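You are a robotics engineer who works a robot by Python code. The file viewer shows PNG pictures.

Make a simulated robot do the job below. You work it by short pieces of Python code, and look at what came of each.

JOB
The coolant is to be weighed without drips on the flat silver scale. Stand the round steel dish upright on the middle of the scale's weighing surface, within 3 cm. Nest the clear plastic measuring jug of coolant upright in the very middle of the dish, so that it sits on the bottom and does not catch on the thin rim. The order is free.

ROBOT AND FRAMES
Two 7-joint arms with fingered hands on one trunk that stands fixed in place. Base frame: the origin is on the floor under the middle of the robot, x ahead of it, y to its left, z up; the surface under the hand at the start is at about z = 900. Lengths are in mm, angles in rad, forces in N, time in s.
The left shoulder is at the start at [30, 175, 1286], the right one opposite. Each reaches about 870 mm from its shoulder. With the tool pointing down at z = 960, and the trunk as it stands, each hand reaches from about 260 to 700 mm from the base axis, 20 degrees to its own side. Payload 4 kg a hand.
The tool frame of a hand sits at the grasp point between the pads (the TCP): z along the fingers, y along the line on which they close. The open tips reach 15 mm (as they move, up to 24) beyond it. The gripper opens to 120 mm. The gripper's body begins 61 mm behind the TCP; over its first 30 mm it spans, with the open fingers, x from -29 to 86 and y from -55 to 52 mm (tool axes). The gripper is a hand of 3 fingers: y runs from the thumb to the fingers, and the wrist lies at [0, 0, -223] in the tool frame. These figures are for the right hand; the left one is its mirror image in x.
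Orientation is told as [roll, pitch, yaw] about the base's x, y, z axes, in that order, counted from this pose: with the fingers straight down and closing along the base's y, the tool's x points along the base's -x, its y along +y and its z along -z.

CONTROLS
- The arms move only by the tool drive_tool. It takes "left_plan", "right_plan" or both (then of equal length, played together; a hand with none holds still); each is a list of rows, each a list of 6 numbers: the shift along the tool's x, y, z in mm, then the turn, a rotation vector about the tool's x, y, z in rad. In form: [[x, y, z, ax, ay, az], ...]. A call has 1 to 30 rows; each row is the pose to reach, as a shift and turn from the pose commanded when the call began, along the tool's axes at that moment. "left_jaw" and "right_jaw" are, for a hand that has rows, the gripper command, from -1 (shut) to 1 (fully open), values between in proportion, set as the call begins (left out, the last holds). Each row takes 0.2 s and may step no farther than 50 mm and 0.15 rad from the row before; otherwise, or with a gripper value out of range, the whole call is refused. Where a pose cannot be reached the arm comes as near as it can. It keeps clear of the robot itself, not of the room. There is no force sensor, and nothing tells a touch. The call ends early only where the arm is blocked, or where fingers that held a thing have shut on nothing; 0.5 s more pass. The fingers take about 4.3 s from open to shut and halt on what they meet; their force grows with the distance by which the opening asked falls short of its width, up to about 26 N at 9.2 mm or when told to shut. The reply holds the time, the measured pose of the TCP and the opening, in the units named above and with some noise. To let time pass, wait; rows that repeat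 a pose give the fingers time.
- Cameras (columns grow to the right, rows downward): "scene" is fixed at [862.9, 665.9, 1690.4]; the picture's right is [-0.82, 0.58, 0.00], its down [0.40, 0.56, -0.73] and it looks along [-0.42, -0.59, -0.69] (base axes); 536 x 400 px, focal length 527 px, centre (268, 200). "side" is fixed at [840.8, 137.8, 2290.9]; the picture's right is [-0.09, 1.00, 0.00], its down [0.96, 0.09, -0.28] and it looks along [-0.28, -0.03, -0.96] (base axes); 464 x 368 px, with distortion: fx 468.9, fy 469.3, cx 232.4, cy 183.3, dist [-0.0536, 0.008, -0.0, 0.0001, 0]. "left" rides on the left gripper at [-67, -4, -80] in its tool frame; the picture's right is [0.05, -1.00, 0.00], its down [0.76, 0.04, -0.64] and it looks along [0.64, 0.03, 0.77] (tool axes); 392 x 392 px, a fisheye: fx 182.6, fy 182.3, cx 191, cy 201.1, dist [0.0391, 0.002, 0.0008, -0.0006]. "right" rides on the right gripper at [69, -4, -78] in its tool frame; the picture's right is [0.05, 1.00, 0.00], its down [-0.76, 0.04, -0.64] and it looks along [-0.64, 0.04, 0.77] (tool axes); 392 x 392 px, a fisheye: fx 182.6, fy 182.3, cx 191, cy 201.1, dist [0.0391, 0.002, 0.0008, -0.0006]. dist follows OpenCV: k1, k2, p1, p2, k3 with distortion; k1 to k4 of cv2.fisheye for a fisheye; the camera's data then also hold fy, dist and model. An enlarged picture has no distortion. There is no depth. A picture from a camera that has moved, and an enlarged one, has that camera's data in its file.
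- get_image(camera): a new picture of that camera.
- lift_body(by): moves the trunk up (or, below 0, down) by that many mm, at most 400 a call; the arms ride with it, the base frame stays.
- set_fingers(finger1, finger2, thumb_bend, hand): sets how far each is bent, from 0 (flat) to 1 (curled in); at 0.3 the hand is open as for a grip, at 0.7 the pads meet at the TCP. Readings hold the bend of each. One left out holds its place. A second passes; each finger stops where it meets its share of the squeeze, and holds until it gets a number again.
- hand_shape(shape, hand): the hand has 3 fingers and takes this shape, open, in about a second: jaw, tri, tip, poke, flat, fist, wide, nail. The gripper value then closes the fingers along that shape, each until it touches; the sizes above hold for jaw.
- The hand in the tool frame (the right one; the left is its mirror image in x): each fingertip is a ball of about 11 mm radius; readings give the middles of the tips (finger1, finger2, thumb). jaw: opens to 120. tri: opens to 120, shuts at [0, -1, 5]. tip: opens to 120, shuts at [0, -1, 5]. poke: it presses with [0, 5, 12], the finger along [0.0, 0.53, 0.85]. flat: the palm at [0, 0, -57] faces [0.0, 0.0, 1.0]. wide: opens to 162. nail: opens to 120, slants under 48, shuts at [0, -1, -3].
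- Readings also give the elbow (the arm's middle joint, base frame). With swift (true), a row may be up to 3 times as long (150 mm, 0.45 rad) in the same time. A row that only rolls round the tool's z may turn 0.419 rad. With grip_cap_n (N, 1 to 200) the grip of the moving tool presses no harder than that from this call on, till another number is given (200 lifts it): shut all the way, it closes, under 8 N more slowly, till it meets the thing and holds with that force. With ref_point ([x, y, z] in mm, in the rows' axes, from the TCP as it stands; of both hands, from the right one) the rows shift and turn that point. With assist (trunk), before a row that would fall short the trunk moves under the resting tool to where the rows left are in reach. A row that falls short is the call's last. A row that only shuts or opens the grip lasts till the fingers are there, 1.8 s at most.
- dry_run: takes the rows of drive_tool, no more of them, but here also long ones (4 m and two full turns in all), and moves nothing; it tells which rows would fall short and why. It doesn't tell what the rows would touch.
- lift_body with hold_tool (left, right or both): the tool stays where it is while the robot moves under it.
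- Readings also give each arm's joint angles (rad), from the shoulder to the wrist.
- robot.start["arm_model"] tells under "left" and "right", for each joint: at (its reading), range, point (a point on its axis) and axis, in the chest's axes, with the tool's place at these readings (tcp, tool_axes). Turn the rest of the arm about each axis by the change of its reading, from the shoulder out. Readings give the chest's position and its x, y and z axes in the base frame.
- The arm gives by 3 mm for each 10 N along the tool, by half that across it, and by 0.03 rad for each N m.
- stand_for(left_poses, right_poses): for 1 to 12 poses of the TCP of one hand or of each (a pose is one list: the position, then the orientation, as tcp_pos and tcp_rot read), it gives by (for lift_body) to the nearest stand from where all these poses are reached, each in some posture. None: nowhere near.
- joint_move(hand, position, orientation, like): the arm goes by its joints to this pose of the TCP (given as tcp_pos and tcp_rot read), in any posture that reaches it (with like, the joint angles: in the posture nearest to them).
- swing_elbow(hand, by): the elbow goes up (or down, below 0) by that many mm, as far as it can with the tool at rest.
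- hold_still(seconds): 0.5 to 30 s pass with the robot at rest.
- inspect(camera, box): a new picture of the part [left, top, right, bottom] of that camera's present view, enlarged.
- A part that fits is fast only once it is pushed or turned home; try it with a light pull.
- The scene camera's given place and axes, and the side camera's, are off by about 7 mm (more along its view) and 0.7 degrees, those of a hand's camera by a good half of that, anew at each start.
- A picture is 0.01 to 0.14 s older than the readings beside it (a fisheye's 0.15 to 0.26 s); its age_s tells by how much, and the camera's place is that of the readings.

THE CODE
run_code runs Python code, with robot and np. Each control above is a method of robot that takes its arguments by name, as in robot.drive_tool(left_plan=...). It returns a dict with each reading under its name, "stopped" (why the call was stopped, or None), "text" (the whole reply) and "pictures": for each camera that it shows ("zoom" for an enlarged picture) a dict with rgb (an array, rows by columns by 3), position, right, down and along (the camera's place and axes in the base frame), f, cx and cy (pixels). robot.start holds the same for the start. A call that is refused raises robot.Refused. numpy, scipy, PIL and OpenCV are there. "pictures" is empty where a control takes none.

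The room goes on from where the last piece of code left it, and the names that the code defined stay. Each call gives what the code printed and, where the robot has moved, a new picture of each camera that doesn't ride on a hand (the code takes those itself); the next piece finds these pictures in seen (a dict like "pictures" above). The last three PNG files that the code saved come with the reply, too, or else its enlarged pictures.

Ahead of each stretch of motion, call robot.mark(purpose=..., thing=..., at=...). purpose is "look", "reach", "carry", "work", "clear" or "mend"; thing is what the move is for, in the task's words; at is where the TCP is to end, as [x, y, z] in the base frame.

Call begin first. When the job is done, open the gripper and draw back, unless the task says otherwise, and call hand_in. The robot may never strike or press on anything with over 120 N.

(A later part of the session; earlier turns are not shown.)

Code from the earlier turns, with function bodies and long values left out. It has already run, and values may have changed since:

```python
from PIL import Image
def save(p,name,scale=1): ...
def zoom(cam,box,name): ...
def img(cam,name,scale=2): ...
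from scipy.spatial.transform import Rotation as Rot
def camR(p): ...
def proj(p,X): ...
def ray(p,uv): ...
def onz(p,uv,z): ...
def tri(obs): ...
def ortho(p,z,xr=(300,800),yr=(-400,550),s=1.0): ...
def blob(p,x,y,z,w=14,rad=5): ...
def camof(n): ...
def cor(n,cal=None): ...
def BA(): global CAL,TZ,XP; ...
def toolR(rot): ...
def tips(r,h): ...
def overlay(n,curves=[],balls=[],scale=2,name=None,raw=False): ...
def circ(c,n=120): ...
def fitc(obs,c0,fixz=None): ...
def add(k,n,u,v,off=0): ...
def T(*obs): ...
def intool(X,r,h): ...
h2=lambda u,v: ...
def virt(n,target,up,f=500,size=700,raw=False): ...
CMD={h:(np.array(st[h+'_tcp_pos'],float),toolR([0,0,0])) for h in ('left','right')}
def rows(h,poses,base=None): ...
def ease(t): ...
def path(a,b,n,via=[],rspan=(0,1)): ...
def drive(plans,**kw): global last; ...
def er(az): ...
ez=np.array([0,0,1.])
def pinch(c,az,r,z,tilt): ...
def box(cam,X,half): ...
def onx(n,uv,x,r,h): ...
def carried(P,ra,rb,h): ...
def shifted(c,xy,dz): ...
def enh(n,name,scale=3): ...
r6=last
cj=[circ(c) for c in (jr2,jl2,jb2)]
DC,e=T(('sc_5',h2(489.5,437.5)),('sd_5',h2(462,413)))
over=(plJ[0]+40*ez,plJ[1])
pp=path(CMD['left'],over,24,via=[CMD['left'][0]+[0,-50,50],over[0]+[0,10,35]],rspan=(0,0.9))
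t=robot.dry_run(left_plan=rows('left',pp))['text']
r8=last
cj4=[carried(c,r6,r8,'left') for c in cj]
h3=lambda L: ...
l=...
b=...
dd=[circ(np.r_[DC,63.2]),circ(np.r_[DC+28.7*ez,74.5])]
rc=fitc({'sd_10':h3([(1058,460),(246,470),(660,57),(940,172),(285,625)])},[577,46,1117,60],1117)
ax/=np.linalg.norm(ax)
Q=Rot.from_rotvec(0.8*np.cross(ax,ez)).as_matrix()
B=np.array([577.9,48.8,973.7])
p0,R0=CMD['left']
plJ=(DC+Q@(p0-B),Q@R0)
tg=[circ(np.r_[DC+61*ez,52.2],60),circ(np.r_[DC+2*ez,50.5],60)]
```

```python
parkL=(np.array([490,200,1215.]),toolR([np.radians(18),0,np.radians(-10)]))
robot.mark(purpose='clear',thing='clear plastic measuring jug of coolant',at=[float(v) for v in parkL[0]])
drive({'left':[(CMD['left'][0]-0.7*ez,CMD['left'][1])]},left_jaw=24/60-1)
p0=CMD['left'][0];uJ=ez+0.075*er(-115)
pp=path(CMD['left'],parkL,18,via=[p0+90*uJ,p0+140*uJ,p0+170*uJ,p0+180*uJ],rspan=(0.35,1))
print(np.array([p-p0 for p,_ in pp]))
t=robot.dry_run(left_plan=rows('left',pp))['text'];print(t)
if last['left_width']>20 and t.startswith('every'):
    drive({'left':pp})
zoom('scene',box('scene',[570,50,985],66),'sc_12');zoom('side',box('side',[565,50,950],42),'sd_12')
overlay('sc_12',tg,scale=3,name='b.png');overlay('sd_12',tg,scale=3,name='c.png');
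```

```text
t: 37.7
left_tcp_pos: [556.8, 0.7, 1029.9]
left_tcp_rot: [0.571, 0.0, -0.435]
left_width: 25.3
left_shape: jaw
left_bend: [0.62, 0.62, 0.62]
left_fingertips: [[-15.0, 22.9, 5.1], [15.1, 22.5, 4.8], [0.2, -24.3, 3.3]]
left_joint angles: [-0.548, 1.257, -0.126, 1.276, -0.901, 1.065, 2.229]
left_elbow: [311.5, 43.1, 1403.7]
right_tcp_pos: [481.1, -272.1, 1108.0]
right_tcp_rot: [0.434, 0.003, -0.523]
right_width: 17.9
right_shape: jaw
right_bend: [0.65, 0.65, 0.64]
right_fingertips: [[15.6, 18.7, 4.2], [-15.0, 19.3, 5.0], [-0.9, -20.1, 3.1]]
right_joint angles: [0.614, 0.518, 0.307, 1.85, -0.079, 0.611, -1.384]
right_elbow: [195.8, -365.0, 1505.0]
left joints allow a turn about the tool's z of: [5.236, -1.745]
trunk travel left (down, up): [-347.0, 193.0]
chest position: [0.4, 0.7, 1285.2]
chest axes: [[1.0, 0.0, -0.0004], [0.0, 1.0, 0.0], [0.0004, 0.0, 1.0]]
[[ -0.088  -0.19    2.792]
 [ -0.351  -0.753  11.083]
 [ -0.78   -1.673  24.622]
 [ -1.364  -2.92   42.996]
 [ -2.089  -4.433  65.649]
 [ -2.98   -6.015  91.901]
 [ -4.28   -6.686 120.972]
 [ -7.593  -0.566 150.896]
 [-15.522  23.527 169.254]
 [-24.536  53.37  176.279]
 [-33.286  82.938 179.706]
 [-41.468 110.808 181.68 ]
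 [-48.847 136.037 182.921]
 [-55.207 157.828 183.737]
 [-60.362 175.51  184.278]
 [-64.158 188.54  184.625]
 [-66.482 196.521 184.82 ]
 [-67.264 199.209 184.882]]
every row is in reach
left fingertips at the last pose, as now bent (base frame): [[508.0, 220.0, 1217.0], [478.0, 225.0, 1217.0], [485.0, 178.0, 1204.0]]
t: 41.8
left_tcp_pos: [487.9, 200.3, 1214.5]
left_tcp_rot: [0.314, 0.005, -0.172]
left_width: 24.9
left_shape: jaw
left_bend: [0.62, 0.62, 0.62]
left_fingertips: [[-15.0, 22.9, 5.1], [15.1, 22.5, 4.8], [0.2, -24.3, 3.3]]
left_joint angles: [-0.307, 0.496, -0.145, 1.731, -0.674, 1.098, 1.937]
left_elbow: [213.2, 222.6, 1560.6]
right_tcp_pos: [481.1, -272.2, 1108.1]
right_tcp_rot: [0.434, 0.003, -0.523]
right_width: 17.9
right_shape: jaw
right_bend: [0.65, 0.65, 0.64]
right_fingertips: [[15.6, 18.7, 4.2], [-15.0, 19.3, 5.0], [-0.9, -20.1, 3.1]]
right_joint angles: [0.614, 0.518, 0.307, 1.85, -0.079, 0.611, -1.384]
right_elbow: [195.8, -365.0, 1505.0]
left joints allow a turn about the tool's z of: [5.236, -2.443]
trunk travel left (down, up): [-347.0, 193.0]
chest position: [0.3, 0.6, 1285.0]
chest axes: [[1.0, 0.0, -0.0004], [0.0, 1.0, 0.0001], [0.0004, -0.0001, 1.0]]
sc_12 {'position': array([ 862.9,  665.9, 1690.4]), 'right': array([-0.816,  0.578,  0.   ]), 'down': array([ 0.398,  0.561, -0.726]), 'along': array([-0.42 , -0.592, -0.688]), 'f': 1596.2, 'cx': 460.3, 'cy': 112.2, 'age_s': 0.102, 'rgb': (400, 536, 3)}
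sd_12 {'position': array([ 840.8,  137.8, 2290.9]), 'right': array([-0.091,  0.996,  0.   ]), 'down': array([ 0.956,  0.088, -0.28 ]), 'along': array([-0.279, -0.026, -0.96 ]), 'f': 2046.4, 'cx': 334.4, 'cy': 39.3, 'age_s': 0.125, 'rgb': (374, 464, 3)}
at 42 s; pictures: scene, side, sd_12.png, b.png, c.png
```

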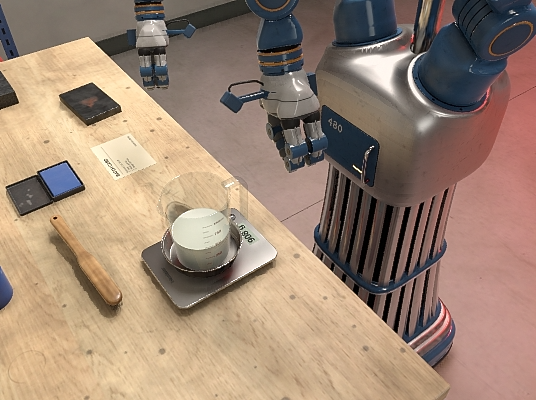

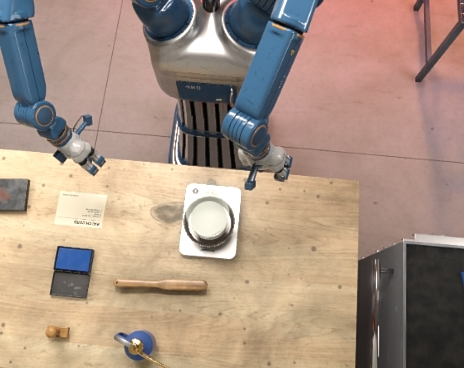

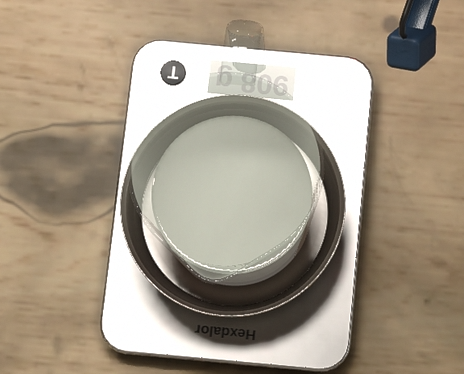

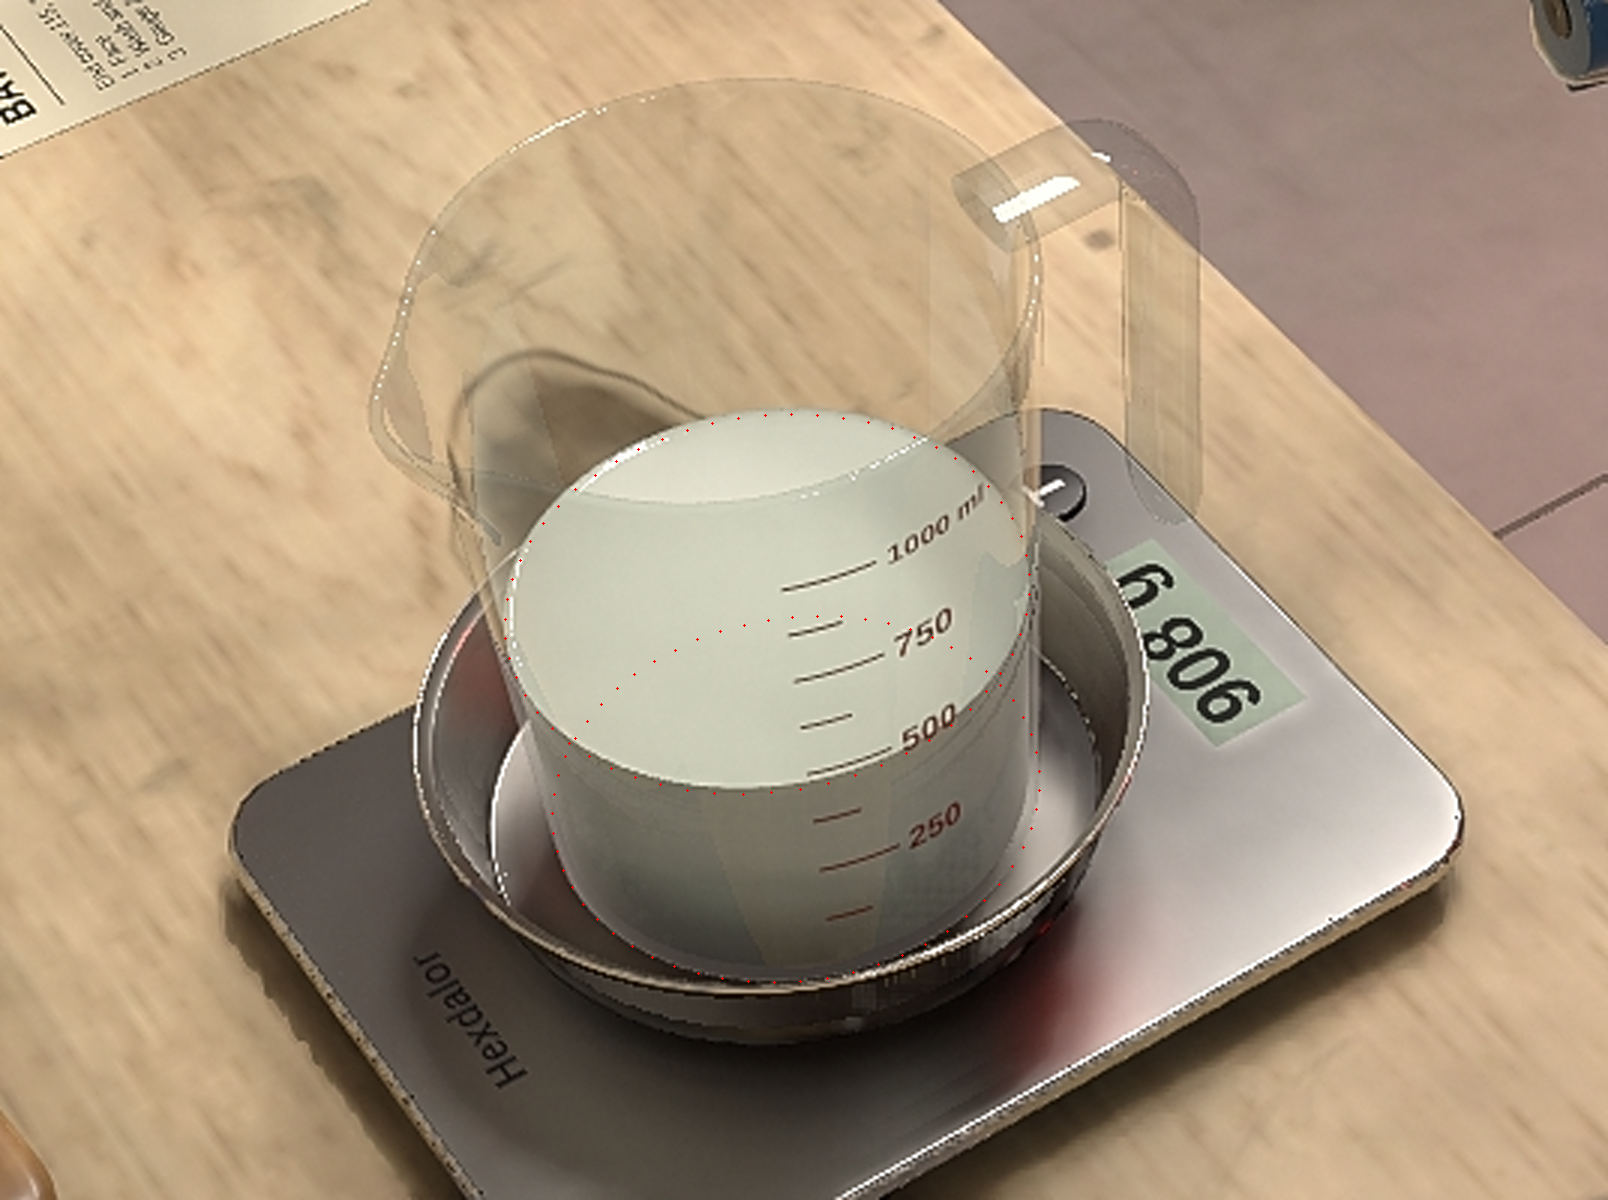

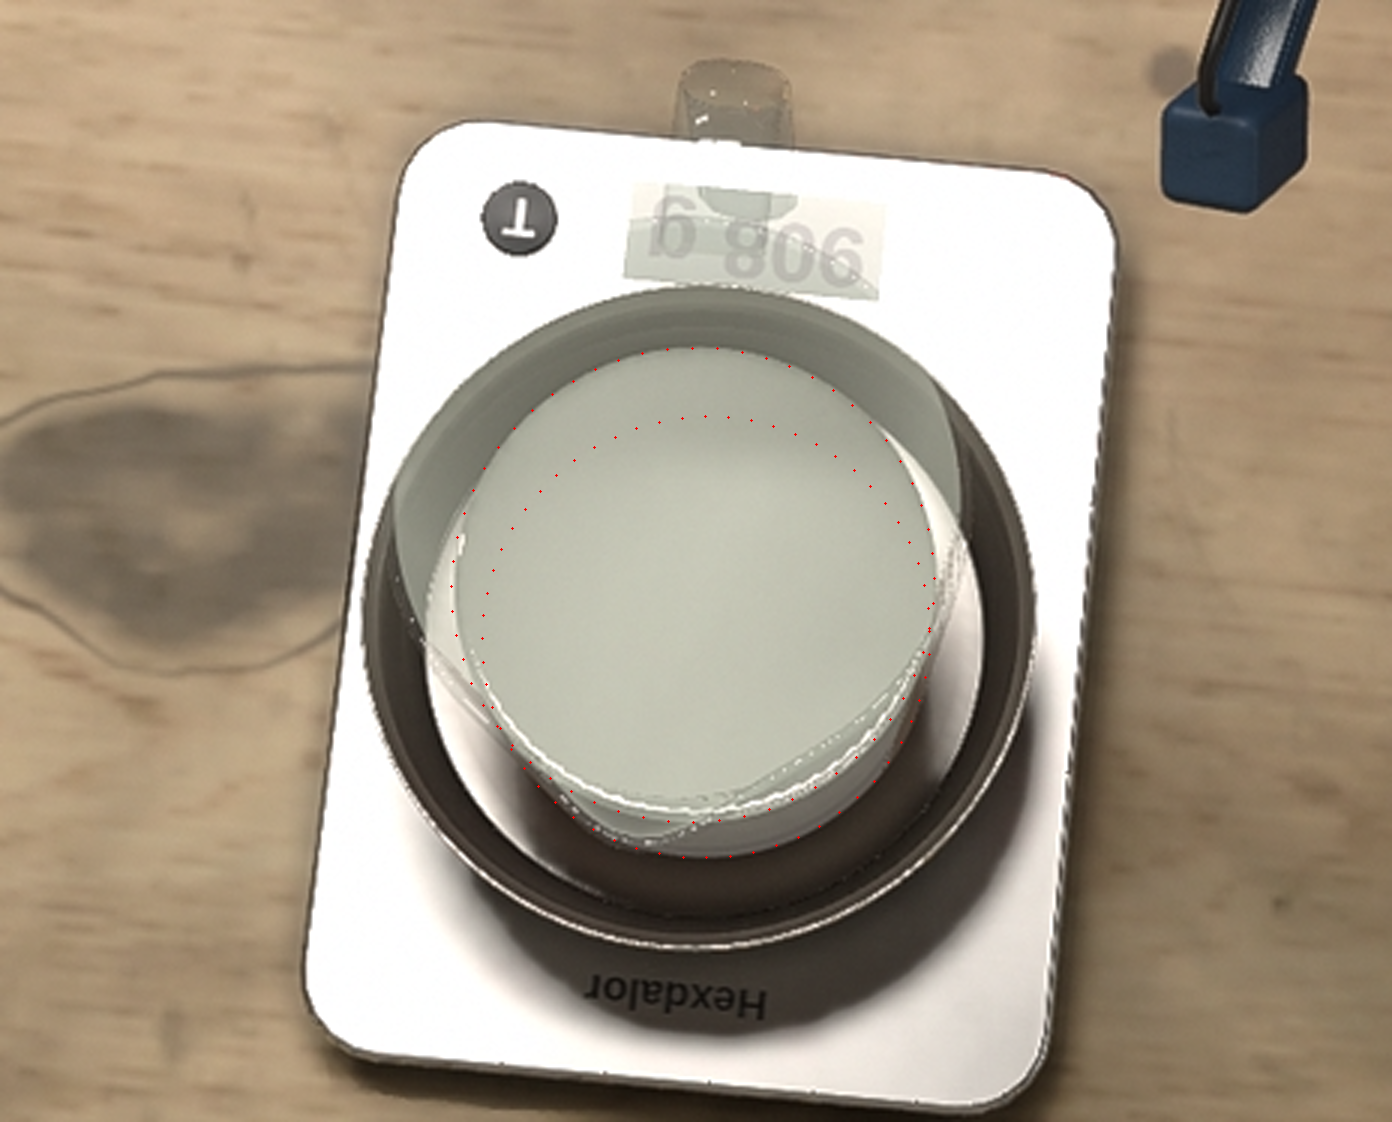

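```python
d_=fitc({'sc_12':h3([(414,750),(1150,700),(780,994),(520,928),(1050,893)]),'sd_12':h3([(362,620),(1036,615),(705,284),(700,950)])},[578,50,959,74.5])
j_=fitc({'sc_12':h3([(506,620),(795,408),(1031,575),(740,790)]),'sd_12':h3([(454,590),(936,580),(700,346),(690,822)])},[578,50,992,52])
print('jug-dish',j_[:2]-d_[:2],'dish-scale top centre',d_[:2]-[568.2,51])
Image.fromarray(np.hstack([np.asarray(robot.start['pictures']['side']['rgb']),np.asarray(seen['side']['rgb'])]).astype(np.uint8)).save('a.png')
```

```text
[578.461  49.884 958.217  74.823] rms 0.3877816208392814
[578.751  50.743 993.608  52.242] rms 0.23933305498614202
jug-dish [0.29  0.859] dish-scale top centre [10.261 -1.116]
at 42 s; pictures: a.png
```

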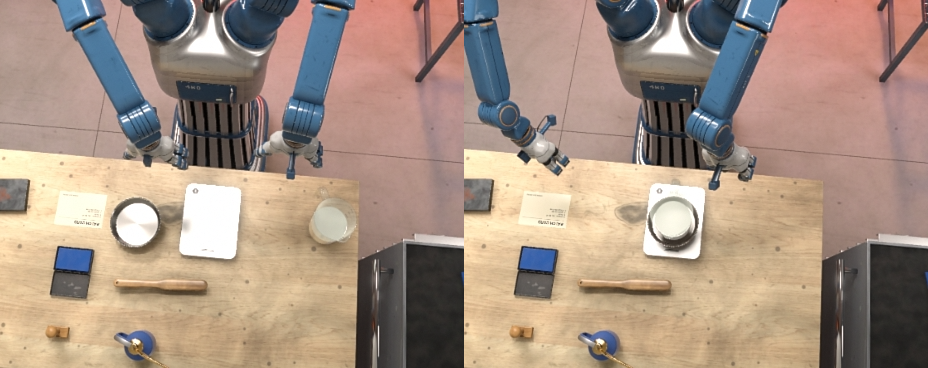

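Request:
hand_in()

```text
Handed in.
```

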